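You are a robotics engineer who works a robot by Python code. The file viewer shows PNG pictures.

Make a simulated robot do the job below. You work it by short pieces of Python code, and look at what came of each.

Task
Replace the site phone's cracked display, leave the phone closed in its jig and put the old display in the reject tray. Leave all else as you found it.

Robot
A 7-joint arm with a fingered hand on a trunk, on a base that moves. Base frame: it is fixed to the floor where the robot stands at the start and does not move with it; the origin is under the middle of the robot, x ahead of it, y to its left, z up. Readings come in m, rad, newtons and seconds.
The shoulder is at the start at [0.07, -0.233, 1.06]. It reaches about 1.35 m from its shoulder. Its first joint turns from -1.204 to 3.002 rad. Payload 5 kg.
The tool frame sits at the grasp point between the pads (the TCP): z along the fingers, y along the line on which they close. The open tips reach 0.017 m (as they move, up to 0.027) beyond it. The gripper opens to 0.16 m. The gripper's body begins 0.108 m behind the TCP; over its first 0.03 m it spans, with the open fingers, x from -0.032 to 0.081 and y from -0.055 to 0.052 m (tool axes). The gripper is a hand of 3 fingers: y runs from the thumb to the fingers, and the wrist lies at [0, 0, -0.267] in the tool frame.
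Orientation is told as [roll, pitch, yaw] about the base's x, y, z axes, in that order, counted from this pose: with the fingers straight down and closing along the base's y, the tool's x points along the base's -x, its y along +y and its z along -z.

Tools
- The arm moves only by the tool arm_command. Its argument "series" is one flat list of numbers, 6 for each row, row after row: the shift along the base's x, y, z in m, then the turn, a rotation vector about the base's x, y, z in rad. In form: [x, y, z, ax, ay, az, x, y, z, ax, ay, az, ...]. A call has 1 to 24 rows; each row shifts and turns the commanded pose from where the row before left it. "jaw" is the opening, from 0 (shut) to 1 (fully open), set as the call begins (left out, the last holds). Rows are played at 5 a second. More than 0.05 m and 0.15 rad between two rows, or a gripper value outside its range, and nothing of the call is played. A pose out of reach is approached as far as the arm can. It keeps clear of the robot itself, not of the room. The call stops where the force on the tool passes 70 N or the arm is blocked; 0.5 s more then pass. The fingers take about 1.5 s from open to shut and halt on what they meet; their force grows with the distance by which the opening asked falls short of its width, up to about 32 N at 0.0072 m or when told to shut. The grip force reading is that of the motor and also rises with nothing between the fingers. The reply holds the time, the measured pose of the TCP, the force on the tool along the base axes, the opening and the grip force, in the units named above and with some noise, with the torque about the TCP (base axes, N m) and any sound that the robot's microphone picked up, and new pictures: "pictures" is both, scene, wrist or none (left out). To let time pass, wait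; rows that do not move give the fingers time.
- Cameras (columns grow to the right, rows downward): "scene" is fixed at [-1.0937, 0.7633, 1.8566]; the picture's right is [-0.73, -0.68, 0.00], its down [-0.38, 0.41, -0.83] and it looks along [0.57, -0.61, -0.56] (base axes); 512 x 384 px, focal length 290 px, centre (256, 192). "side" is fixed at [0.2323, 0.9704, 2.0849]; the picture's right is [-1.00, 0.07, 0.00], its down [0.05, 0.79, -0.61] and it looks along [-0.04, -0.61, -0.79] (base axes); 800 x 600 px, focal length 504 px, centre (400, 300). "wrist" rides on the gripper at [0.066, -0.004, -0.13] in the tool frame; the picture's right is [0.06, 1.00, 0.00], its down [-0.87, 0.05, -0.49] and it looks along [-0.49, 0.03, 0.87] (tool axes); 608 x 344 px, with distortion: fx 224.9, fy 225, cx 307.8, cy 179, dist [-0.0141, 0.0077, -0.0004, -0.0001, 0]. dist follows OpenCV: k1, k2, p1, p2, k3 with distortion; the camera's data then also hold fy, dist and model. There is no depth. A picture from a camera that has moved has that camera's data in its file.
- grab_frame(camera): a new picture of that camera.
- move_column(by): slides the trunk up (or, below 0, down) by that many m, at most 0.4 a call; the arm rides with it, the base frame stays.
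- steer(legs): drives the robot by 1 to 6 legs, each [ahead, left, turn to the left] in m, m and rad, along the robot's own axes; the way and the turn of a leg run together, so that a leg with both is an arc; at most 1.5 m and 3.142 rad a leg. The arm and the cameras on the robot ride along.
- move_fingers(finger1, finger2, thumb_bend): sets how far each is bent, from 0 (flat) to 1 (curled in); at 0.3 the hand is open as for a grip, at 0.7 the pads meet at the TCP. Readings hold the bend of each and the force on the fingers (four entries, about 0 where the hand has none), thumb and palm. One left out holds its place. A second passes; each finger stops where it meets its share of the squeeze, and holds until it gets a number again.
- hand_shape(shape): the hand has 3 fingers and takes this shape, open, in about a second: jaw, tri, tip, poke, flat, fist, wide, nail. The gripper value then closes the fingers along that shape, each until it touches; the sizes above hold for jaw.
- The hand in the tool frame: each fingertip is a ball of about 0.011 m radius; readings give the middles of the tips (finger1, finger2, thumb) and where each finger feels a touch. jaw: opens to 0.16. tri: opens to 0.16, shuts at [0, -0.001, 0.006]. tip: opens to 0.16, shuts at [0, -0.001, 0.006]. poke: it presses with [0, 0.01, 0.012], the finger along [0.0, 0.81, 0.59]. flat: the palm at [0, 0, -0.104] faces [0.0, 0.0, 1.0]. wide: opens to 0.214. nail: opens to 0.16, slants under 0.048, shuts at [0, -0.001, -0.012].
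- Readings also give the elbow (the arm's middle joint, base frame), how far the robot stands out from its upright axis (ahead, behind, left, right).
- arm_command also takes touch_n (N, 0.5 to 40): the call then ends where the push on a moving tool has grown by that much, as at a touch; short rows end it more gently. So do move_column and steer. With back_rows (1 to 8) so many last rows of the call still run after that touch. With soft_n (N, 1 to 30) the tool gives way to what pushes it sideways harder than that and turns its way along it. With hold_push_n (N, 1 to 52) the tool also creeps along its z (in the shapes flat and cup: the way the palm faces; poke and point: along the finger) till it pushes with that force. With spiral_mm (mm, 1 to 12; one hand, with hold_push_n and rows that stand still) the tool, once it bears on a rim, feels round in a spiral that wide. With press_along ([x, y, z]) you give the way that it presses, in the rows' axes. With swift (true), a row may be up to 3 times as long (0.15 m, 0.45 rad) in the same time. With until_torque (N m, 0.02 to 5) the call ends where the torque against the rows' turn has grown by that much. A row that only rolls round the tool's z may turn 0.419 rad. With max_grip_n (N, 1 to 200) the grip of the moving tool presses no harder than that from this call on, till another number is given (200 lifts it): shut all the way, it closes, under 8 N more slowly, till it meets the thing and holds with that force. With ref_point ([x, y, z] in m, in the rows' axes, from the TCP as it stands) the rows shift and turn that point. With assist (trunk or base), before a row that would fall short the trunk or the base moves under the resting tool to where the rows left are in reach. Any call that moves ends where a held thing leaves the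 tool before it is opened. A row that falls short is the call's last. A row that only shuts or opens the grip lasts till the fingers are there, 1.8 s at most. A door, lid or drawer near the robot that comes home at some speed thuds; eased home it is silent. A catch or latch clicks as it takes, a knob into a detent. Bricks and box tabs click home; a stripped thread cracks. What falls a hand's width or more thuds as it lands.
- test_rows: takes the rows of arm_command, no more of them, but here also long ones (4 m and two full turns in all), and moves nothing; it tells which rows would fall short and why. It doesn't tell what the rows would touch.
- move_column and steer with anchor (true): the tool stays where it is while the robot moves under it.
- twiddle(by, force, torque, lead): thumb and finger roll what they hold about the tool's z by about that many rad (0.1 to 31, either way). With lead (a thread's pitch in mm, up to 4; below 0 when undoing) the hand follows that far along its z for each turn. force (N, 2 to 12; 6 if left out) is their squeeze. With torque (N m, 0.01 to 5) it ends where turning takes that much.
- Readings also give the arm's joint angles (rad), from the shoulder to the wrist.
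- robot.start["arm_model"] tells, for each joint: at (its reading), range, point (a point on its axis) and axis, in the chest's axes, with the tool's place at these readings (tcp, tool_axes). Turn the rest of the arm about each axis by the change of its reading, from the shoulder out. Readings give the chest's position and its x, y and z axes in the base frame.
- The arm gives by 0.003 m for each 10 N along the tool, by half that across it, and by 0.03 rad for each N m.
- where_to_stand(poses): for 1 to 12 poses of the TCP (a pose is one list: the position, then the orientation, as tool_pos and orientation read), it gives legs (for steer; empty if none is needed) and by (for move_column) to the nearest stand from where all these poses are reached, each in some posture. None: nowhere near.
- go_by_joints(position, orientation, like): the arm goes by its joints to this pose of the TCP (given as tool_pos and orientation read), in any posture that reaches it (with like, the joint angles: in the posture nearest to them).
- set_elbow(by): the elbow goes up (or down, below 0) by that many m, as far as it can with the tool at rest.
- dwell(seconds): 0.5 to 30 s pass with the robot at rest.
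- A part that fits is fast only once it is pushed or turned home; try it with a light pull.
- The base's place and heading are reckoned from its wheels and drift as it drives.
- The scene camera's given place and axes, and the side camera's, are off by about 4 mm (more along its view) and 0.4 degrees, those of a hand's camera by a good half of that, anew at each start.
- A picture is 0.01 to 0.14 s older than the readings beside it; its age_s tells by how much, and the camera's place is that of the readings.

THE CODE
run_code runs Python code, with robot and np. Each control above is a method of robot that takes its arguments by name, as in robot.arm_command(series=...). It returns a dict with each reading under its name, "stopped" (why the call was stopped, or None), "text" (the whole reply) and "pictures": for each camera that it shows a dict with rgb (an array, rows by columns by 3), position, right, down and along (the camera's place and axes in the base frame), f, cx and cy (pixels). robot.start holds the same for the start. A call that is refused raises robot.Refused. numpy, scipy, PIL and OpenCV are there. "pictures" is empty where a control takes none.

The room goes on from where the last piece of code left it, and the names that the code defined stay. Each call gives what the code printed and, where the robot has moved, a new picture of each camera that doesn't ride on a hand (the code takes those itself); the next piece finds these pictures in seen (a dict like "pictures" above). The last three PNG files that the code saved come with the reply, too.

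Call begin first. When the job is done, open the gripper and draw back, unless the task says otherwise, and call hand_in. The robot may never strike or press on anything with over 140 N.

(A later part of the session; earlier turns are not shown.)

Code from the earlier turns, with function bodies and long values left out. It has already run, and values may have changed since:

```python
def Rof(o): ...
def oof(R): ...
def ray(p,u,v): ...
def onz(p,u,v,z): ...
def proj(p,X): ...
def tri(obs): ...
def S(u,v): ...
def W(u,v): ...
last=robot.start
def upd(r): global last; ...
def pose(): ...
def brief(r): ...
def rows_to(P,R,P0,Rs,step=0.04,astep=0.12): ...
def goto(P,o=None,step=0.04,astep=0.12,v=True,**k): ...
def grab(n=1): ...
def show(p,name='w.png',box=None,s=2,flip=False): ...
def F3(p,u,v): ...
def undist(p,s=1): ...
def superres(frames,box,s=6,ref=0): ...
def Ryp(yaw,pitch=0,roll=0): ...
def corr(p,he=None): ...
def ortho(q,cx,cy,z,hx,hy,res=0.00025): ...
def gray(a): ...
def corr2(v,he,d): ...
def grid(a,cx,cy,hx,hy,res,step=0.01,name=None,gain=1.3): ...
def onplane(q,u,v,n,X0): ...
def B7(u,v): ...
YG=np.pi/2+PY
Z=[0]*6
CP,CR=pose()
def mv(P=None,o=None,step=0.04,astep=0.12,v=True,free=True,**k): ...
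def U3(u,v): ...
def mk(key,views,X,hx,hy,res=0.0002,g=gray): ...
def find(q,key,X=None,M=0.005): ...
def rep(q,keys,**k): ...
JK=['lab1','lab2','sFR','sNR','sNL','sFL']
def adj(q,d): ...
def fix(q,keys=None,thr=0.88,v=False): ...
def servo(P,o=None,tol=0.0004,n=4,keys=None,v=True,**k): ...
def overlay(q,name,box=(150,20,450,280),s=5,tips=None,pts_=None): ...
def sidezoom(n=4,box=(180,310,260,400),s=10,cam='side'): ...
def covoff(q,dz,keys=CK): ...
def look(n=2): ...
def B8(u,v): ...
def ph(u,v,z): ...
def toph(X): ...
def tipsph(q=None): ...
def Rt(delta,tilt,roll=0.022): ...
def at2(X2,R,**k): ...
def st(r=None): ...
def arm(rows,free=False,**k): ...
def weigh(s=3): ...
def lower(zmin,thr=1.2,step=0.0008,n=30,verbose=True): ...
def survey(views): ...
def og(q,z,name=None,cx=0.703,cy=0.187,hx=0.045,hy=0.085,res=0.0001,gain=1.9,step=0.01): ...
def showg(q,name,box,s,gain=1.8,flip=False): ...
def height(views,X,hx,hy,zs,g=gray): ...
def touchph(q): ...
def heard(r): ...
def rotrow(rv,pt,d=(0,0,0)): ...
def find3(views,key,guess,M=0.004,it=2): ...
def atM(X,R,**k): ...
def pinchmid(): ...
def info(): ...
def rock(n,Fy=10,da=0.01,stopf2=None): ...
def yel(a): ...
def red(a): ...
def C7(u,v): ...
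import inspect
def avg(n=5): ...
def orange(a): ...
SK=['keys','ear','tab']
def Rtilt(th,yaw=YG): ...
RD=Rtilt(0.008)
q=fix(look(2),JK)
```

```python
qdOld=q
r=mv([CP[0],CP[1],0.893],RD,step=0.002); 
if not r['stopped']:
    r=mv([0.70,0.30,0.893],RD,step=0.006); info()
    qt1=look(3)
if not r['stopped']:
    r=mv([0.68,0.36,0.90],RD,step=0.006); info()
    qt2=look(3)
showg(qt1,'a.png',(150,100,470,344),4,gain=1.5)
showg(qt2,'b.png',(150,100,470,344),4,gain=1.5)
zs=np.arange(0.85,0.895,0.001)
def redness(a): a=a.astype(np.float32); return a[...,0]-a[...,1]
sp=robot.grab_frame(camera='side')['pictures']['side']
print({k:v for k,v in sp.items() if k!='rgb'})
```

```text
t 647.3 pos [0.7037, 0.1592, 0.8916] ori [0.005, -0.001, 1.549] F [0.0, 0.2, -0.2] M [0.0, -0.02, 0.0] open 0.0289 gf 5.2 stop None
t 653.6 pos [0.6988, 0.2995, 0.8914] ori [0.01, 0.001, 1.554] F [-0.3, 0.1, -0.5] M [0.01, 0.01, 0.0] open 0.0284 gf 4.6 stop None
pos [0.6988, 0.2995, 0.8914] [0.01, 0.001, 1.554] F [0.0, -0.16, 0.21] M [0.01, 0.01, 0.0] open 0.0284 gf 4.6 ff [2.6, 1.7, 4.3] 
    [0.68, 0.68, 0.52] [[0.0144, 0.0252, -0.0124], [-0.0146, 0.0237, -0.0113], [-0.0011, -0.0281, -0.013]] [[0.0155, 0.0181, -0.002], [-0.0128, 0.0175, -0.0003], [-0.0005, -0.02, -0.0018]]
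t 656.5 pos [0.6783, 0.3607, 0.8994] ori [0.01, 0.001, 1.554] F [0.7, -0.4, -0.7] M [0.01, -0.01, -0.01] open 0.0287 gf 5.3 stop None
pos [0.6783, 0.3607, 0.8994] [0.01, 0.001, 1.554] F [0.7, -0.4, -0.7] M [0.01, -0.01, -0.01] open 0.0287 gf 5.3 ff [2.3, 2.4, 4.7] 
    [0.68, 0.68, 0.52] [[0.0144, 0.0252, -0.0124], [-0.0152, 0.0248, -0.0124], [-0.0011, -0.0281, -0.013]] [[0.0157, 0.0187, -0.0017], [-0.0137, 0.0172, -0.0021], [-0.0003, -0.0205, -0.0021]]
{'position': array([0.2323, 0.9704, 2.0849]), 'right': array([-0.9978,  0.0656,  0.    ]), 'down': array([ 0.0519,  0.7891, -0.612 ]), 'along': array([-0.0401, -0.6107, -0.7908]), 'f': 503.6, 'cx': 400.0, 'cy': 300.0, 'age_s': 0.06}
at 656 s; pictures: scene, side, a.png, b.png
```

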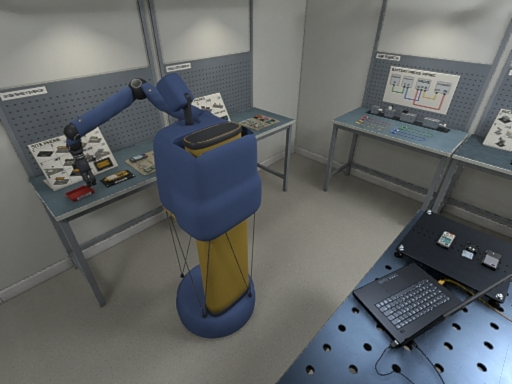

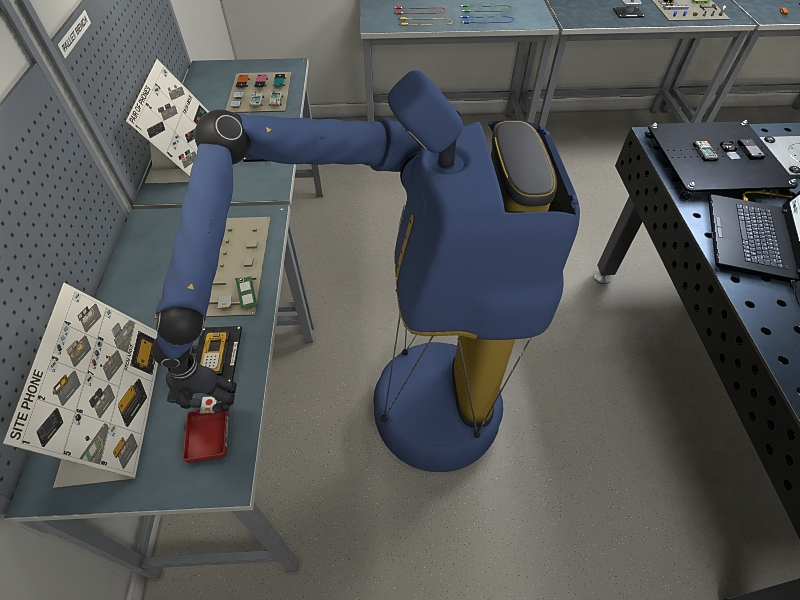

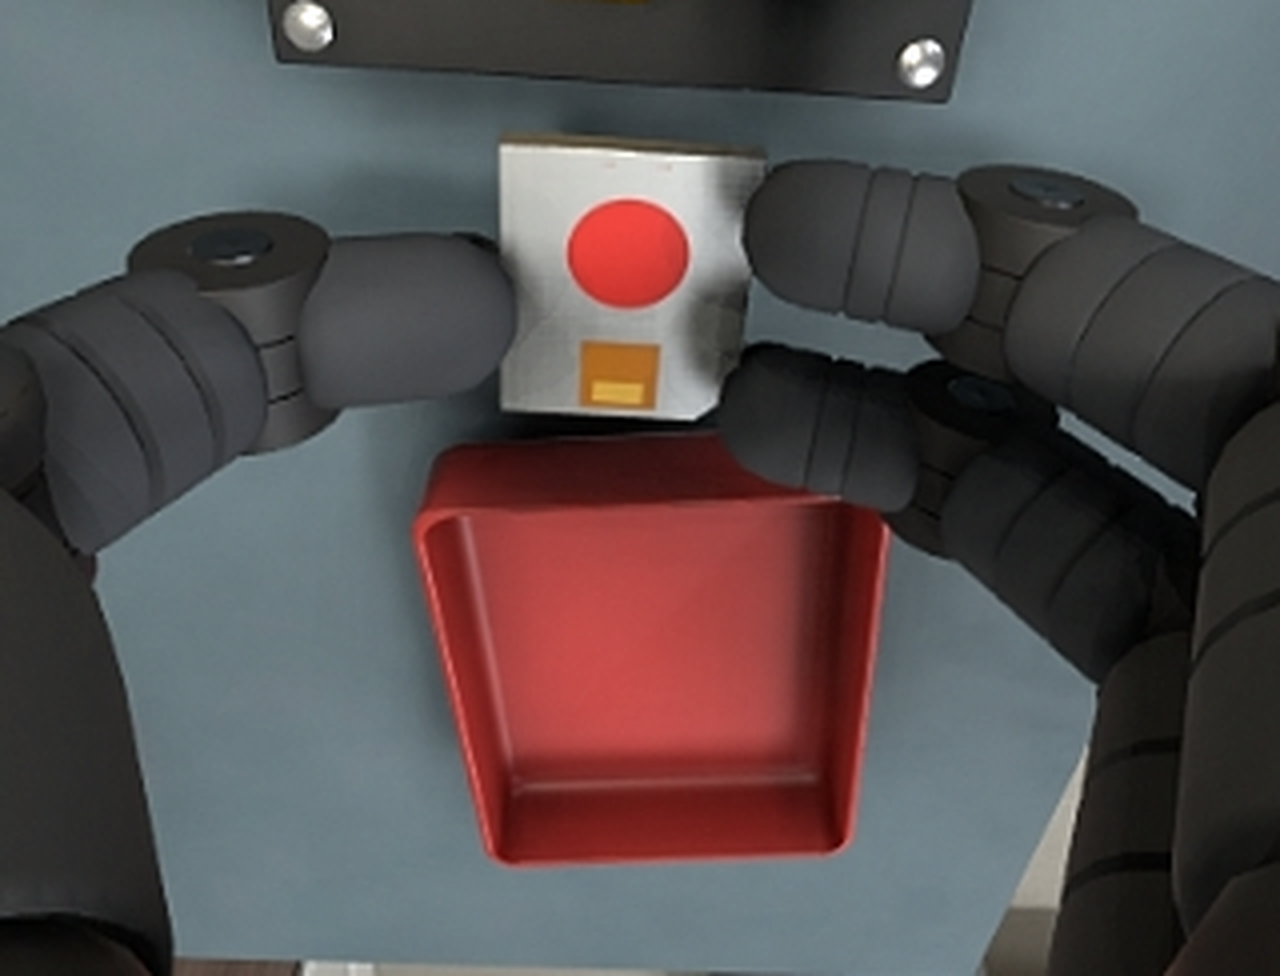

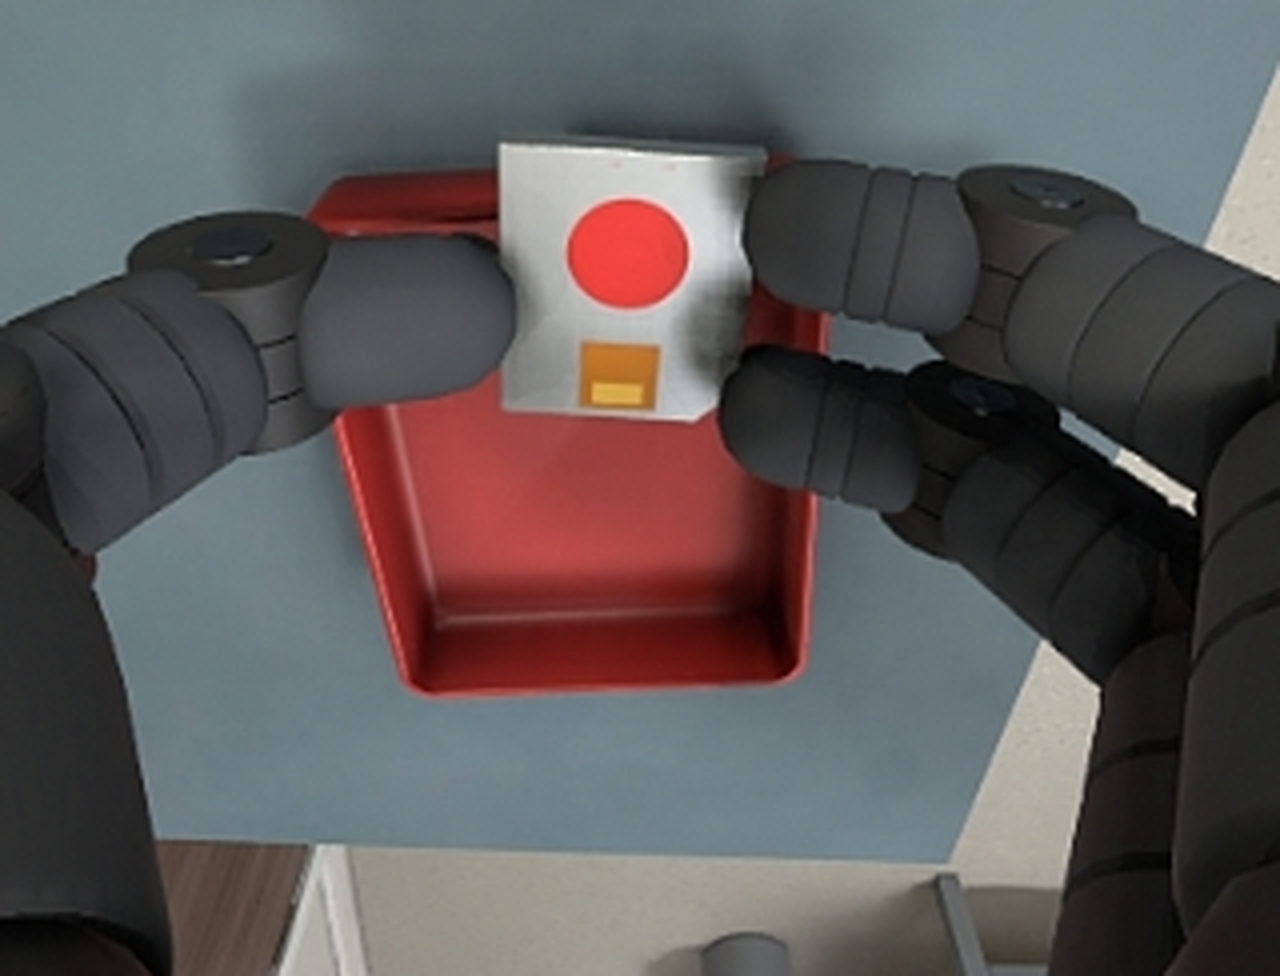

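```python
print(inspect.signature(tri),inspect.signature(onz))
def Z4(a,b): return (150+a/4-0.375,100+b/4-0.375)
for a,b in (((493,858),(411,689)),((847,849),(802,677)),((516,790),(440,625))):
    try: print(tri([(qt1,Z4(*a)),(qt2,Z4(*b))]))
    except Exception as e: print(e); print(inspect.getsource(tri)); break
for a in ((418,518),(888,508),(490,862),(850,852)):
    print([onz(qt1,Z4(*a),z).round(4) for z in (0.875,0.882)])
```

```text
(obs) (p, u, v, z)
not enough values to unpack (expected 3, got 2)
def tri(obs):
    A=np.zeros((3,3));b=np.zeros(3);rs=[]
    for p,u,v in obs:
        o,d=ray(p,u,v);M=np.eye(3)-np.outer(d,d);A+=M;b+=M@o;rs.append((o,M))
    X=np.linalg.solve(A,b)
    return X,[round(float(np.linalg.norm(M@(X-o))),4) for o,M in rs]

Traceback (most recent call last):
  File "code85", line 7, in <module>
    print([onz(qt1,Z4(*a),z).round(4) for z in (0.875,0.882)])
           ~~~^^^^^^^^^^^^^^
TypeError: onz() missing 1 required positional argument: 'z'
at 656 s; pictures: none, as the robot has not moved
```

```python
for a,b in (((493,858),(411,689)),((847,849),(802,677)),((516,790),(440,625))):
    print(tri([(qt1,*Z4(*a)),(qt2,*Z4(*b))]))
for a in ((418,518),(888,508),(490,862),(850,852)):
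    print([onz(qt1,*Z4(*a),z).round(4) for z in (0.875,0.882)])
print(onz(qt1,*Z4(445,448),0.851),onz(qt1,*Z4(700,433),0.851))
```

```text
(array([0.7274, 0.4952, 0.8699]), [0.0008, 0.0008])
(array([0.6291, 0.4842, 0.8718]), [0.0011, 0.0011])
(array([0.7229, 0.4918, 0.8519]), [0.0007, 0.0007])
[array([0.7387, 0.366 , 0.875 ]), array([0.7368, 0.3596, 0.882 ])]
[array([0.6431, 0.3592, 0.875 ]), array([0.646 , 0.3532, 0.882 ])]
[array([0.7281, 0.489 , 0.875 ]), array([0.7267, 0.4765, 0.882 ])]
[array([0.6306, 0.4805, 0.875 ]), array([0.6341, 0.4684, 0.882 ])]
[0.7375 0.3665 0.851 ] [0.6798 0.3598 0.851 ]
at 656 s; pictures: none, as the robot has not moved
```

```python
r=mv([0.685,0.425,0.893],RD,step=0.006)
r=mv([0.685,0.425,0.893],Rtilt(0.0,0.085),astep=0.06); info()
if not r['stopped']:
    r=mv([0.685,0.425,0.868],step=0.004)
    lower(0.8535,thr=0.7,step=0.0012); info()
q=look(2); showg(q,'a.png',(120,60,500,344),4,gain=1.5)
```

```text
t 659.3 pos [0.6834, 0.4251, 0.8932] ori [0.01, 0.003, 1.554] F [0.0, -0.4, 0.6] M [-0.02, -0.02, -0.04] open 0.0289 gf 5.6 stop None
t 665.1 pos [0.6845, 0.4252, 0.8922] ori [0.0, 0.006, 0.084] F [-0.1, 0.8, -0.3] M [0.02, -0.01, 0.03] open 0.0289 gf 5.1 stop None
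pos [0.6845, 0.4252, 0.8922] [0.0, 0.006, 0.084] F [-0.1, 0.8, -0.3] M [0.02, -0.01, 0.03] open 0.0289 gf 5.1 ff [2.2, 2.5, 4.8] 
    [0.68, 0.68, 0.52] [[0.0144, 0.0252, -0.0124], [-0.0152, 0.0248, -0.0124], [-0.0011, -0.0281, -0.013]] [[0.0152, 0.0179, -0.0022], [-0.0127, 0.0186, -0.0018], [-0.0013, -0.0197, -0.0014]]
t 667.1 pos [0.6836, 0.4249, 0.8689] ori [0.0, 0.006, 0.084] F [0.0, 0.2, 0.2] M [0.02, -0.02, -0.02] open 0.0289 gf 5.0 stop None
0.8669 pos [0.6841, 0.424, 0.8665] [0.0, 0.006, 0.084] F [-0.03, -0.08, -0.32] M [0.0, -0.02, 0.02] open 0.0289 gf 5.3 ff [2.2, 2.6, 4.7] 
0.8657 pos [0.6831, 0.4248, 0.8658] [0.0, 0.006, 0.084] F [0.4, -0.02, -0.44] M [0.02, -0.01, 0.01] open 0.0289 gf 5.3 ff [2.2, 2.5, 4.8] 
0.8645 pos [0.6841, 0.4237, 0.8648] [0.0, 0.006, 0.084] F [0.03, -0.09, -0.06] M [0.0, 0.04, 0.01] open 0.0289 gf 5.6 ff [2.2, 2.6, 4.8] 
0.8633 pos [0.6839, 0.4244, 0.8638] [0.0, 0.006, 0.084] F [0.21, 0.18, 0.0] M [0.0, 0.02, 0.02] open 0.0289 gf 4.2 ff [2.2, 2.6, 4.8] 
0.8621 pos [0.6849, 0.4246, 0.8617] [0.0, 0.006, 0.084] F [0.07, -0.29, -0.34] M [-0.03, -0.01, 0.01] open 0.0289 gf 5.1 ff [2.1, 2.6, 4.8] 
0.8609 pos [0.6837, 0.423, 0.8616] [0.0, 0.006, 0.084] F [-0.19, -0.19, 0.03] M [-0.04, -0.04, 0.0] open 0.0283 gf 4.9 ff [2.4, 1.7, 4.3] 
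0.8597 pos [0.684, 0.423, 0.8611] [0.0, 0.006, 0.084] F [-0.14, 0.08, 0.29] M [0.0, -0.03, 0.0] open 0.0283 gf 4.9 ff [2.3, 1.7, 4.4] 
0.8585 pos [0.6825, 0.4244, 0.8597] [0.0, 0.006, 0.084] F [-0.34, 0.04, 2.12] M [-0.02, 0.0, -0.01] open 0.0283 gf 5.3 ff [5.0, 2.2, 7.0] 
pos [0.6825, 0.4244, 0.8597] [0.0, 0.006, 0.084] F [-0.34, 0.04, 2.12] M [-0.02, 0.0, -0.01] open 0.0283 gf 5.3 ff [5.0, 2.2, 7.0] 
    [0.68, 0.68, 0.52] [[0.0144, 0.0252, -0.0124], [-0.0148, 0.0248, -0.0102], [-0.0011, -0.0281, -0.013]] [[0.015, 0.0182, -0.001], [-0.0137, 0.0179, -0.0011], [-0.0003, -0.0203, -0.0019]]
at 675 s; pictures: scene, side, a.png
```

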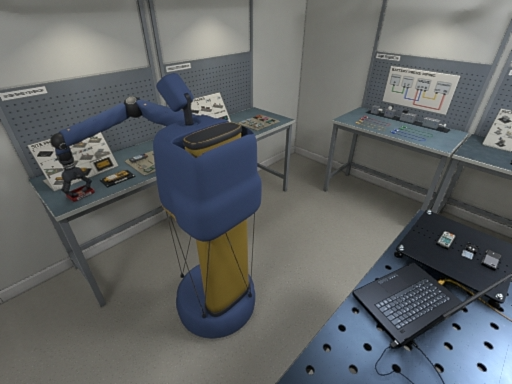

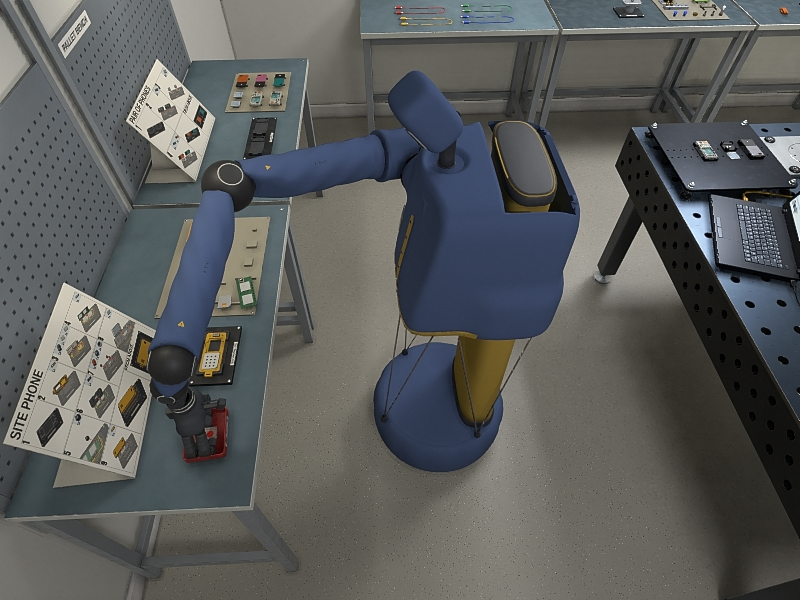

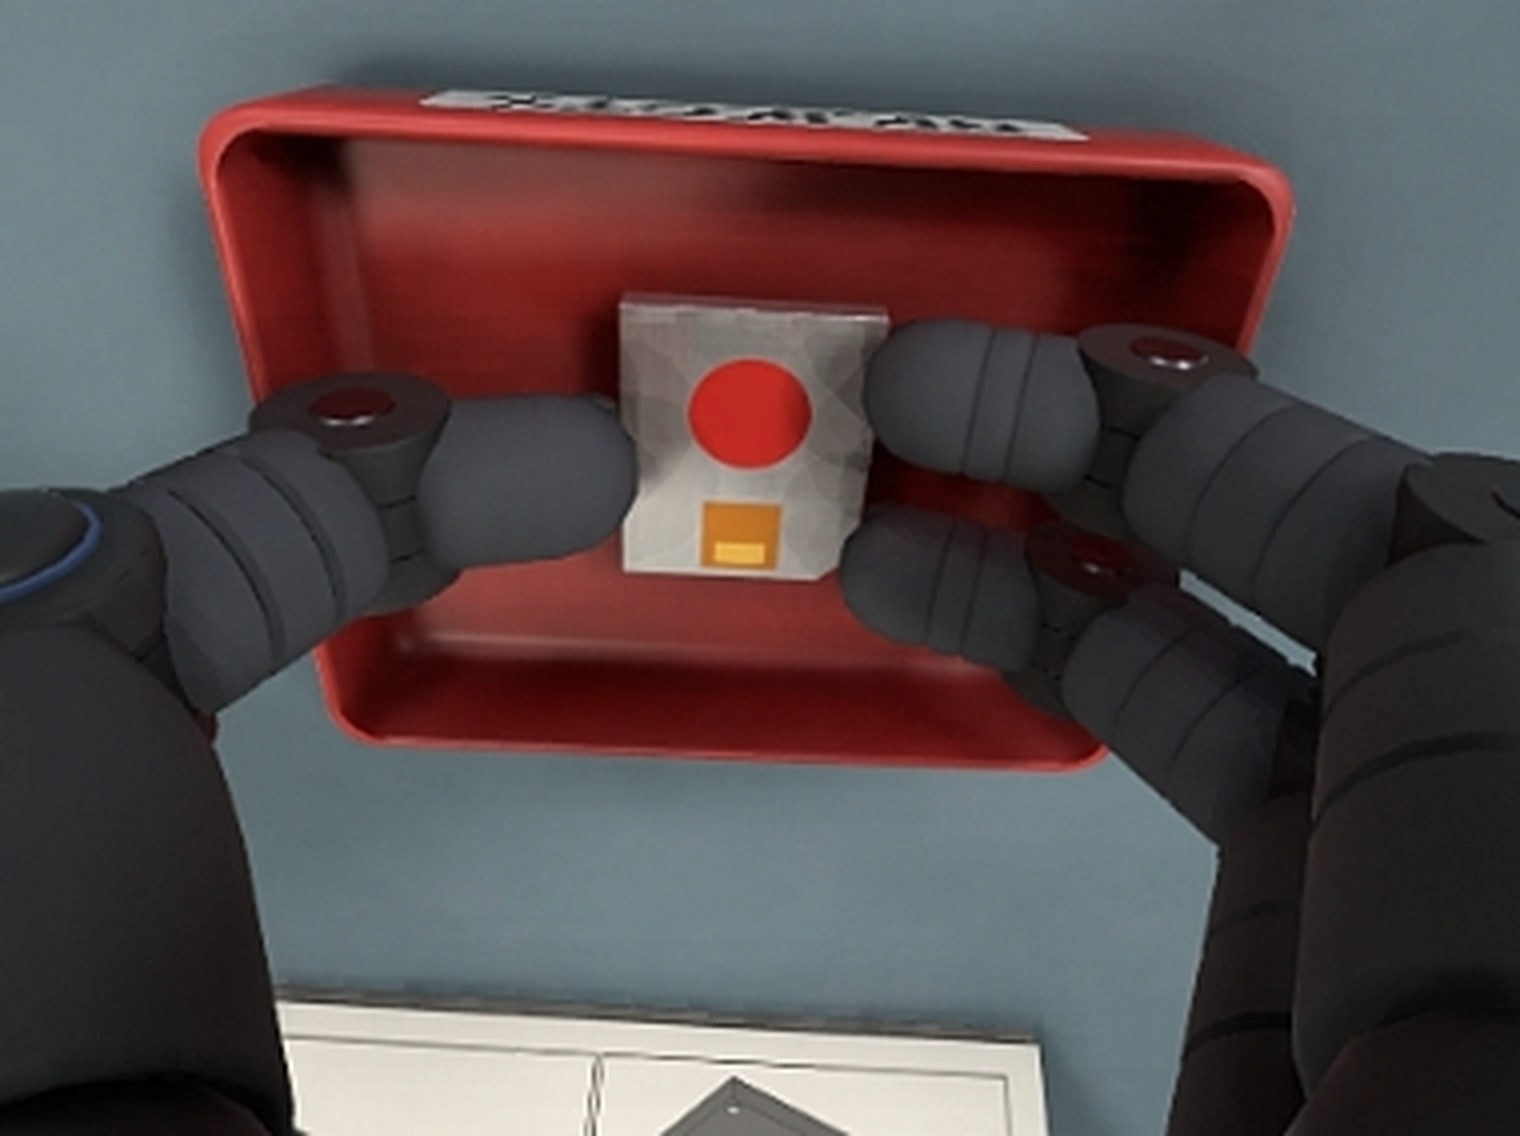

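```python
arm([[0,0,0.0017,0,0,0],Z,Z,Z]); st()
arm([Z]*6,jaw=0.235); info()
mv(CP+[0,0,0.03],step=0.005)
mv([0.70,0.42,0.93],Rtilt(0,0.085))
q=look(2); showg(q,'a.png',(120,20,500,300),4,gain=1.5)
mv([0.7033,0.30,0.95],[0,0,YG],v=False)
r=upd(robot.hand_shape(shape='jaw')); arm([Z]*6,jaw=0.8)
V4=survey([((0.7033,0.205,0.905),YG,0,0),((0.7033,0.175,0.915),YG,0,0),((0.700,0.175,0.92),YG+0.45,0,0),((0.700,0.175,0.92),YG-0.6,0,0)])
for v in V4: rep(v,SK)
ims=[ortho(q,0.7025,0.160,0.875,0.035,0.045,0.00006).astype(np.float32) for q in V4]
grid(np.median(ims,0).astype(np.uint8),0.7025,0.160,0.035,0.045,0.00006,gain=1.3,name='b.png',step=0.005)
showg(V4[0],'c.png',(200,0,420,240),5,gain=1.3)
```

```text
pos [0.6837, 0.4252, 0.8596] [0.0, 0.006, 0.084] F [-0.32, 0.05, -0.22] M [-0.03, -0.01, 0.03] open 0.0282 gf 4.7 ff [1.9, 2.0, 3.9] 
pos [0.6829, 0.426, 0.8649] [0.004, 0.008, 0.084] F [-0.15, 1.35, 5.6] M [0.07, 0.02, -0.03] open 0.0384 gf 0.2 ff [4.0, 2.6, 6.1] 
    [0.64, 0.64, 0.5] [[0.015, 0.031, -0.0111], [-0.0146, 0.0296, -0.0107], [-0.0004, -0.0326, -0.0136]] [[0.0152, 0.0583, -0.0103], [-0.0156, 0.0581, -0.01], [0.0005, -0.0658, -0.0106]]
t 680.1 pos [0.684, 0.4253, 0.8907] ori [-0.004, 0.001, 0.083] F [0.7, -0.6, 0.8] M [0.02, -0.02, 0.03] open 0.0382 gf 0.0 stop None
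t 681.1 pos [0.7001, 0.4196, 0.93] ori [-0.004, 0.003, 0.083] F [-0.5, 0.6, 0.3] M [-0.02, 0.02, -0.02] open 0.0382 gf 0.1 stop None
['lab1', 'lab2', 'sNL', 'sFL'] [ 0.6253 -0.2844 -0.0255  0.1033 -0.8625  0.2292] rms 0.26
['lab1', 'lab2', 'sFR', 'sNR', 'sNL', 'sFL'] [ 0.5307  0.4142  0.4435  0.3883 -0.4811  0.5128] rms 0.29
['lab1', 'lab2', 'sNR', 'sNL', 'sFL'] [ 0.8457  0.0889 -0.9152 -1.2492 -1.435  -0.1454] rms 0.53
['lab1', 'lab2', 'sFR', 'sFL'] [-0.0276 -0.6895 -0.2353 -1.4629 -0.1295  0.2139] rms 0.13
keys(1.0,0.1|0.98) ear(1.1,-0.0|0.97) tab(1.2,0.2|0.99)
keys(0.9,-0.0|0.99) ear(1.0,-0.1|0.98) tab(1.0,0.1|0.99)
keys(0.8,-0.0|0.99) ear(0.8,-0.2|0.98) tab(1.0,-0.0|0.99)
keys(1.1,0.0|0.98) ear(1.1,-0.1|0.98) tab(1.0,0.0|0.99)
at 693 s; pictures: scene, side, a.png, b.png, c.png
```

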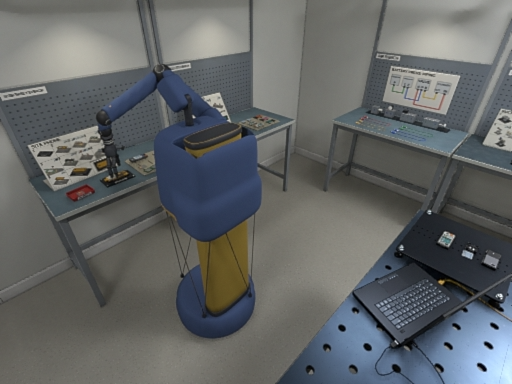

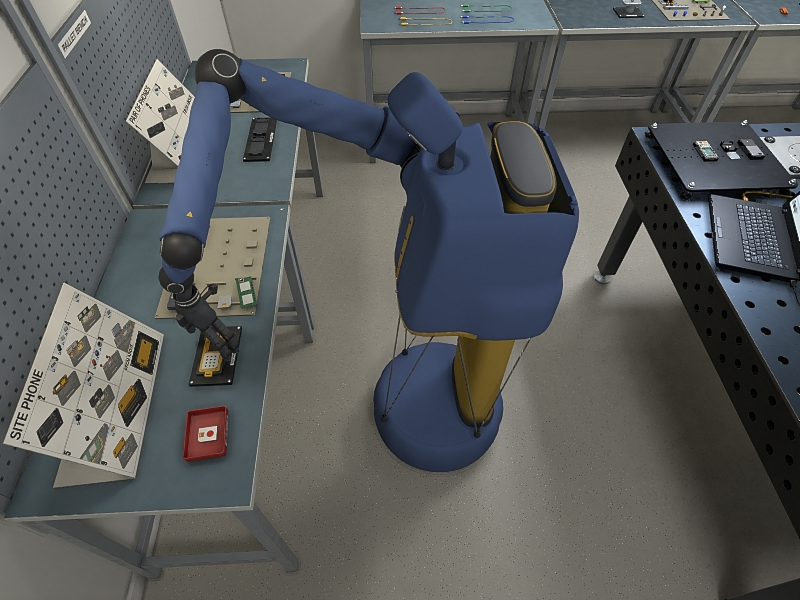

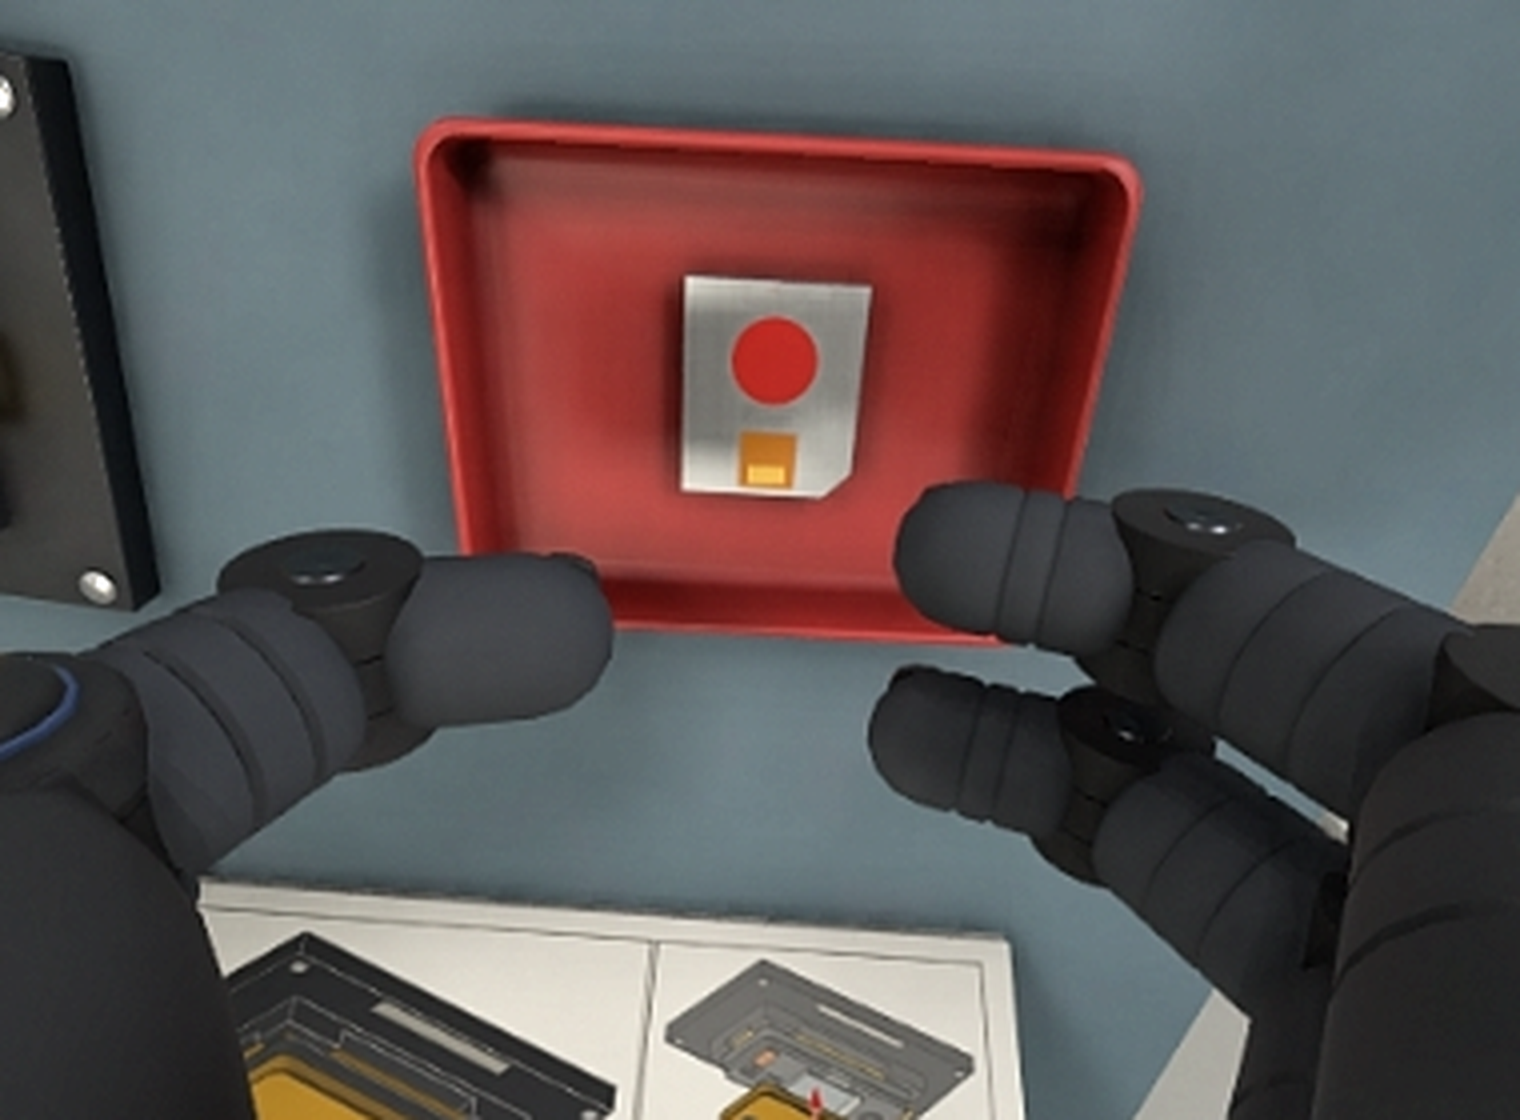

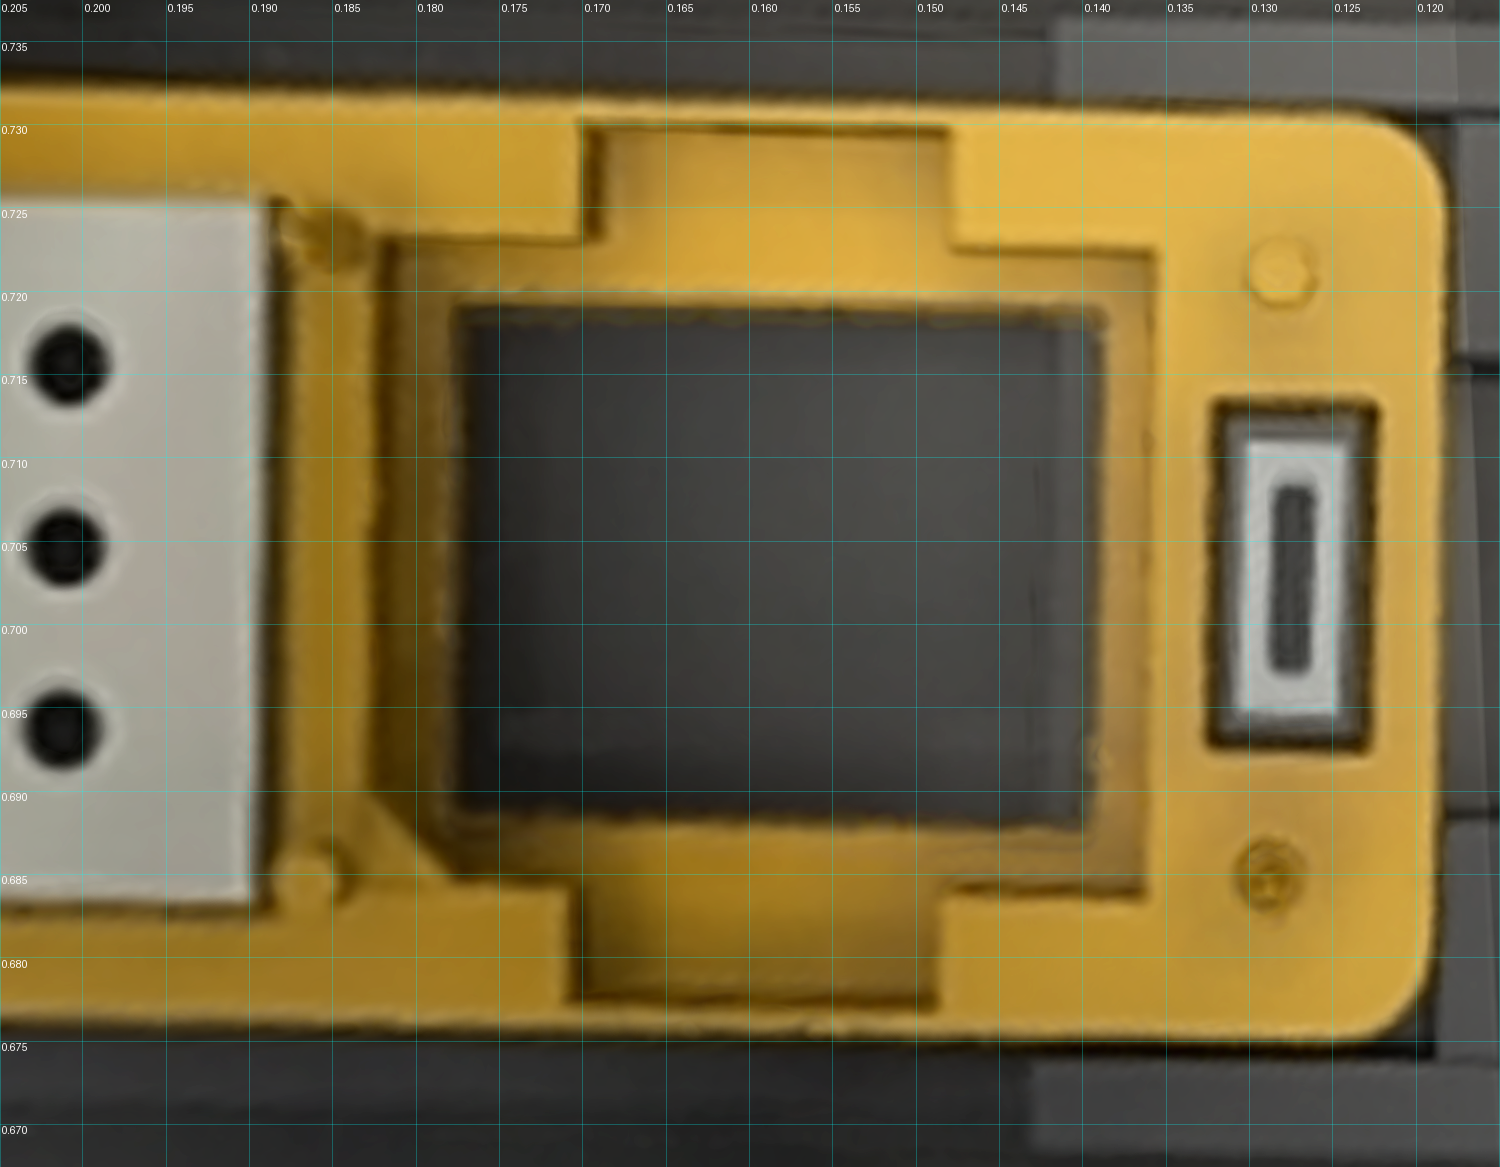

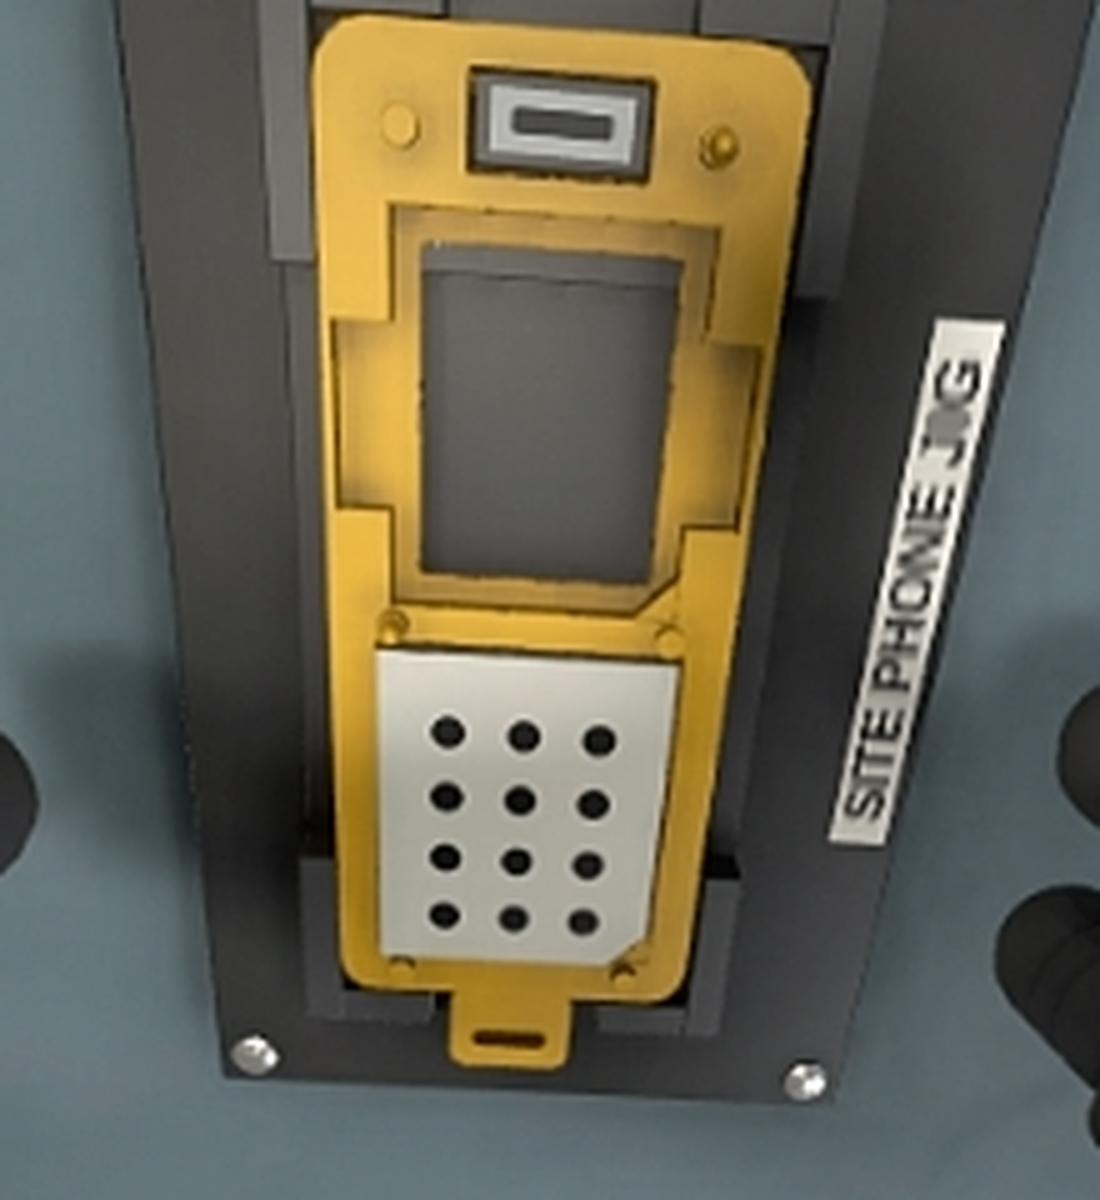

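```python
mv([0.70,0.10,0.94],[0,0,YG],v=False)
VN=[]
for P,y in (((0.6993,0.03,0.905),YG+0.07),((0.6993,0.001,0.905),YG+0.07),((0.6993,0.005,0.91),YG+0.5),((0.6993,0.005,0.91),YG-0.6)):
    r=mv(P,[0,0,y],v=False); VN.append(look(3))
zs=np.arange(0.866,0.878,0.0002)
print(height(VN,(0.6985,0.0155),0.009,0.009,zs,g=orange))
ims=[ortho(q,0.70,0.0,0.8716,0.035,0.045,0.00006).astype(np.float32) for q in VN]
grid(np.median(ims,0).astype(np.uint8),0.70,0.0,0.035,0.045,0.00006,gain=1.1,name='b.png',step=0.005)
grid(ims[1].astype(np.uint8),0.70,0.0,0.035,0.045,0.00006,gain=1.1,name='a.png',step=0.005)
for q in VN: print(find(q,'flex',X=(0.6985,0.0155,0.8716)))
```

```text
(0.875, 0.94)
(array([-0.002 , -0.0013], dtype=float32), 0.99)
(array([-0.0006, -0.0015], dtype=float32), 0.99)
(array([-0.0015, -0.0018], dtype=float32), 0.99)
(array([ 0.    , -0.0012], dtype=float32), 0.99)
at 701 s; pictures: scene, side, b.png, a.png
```

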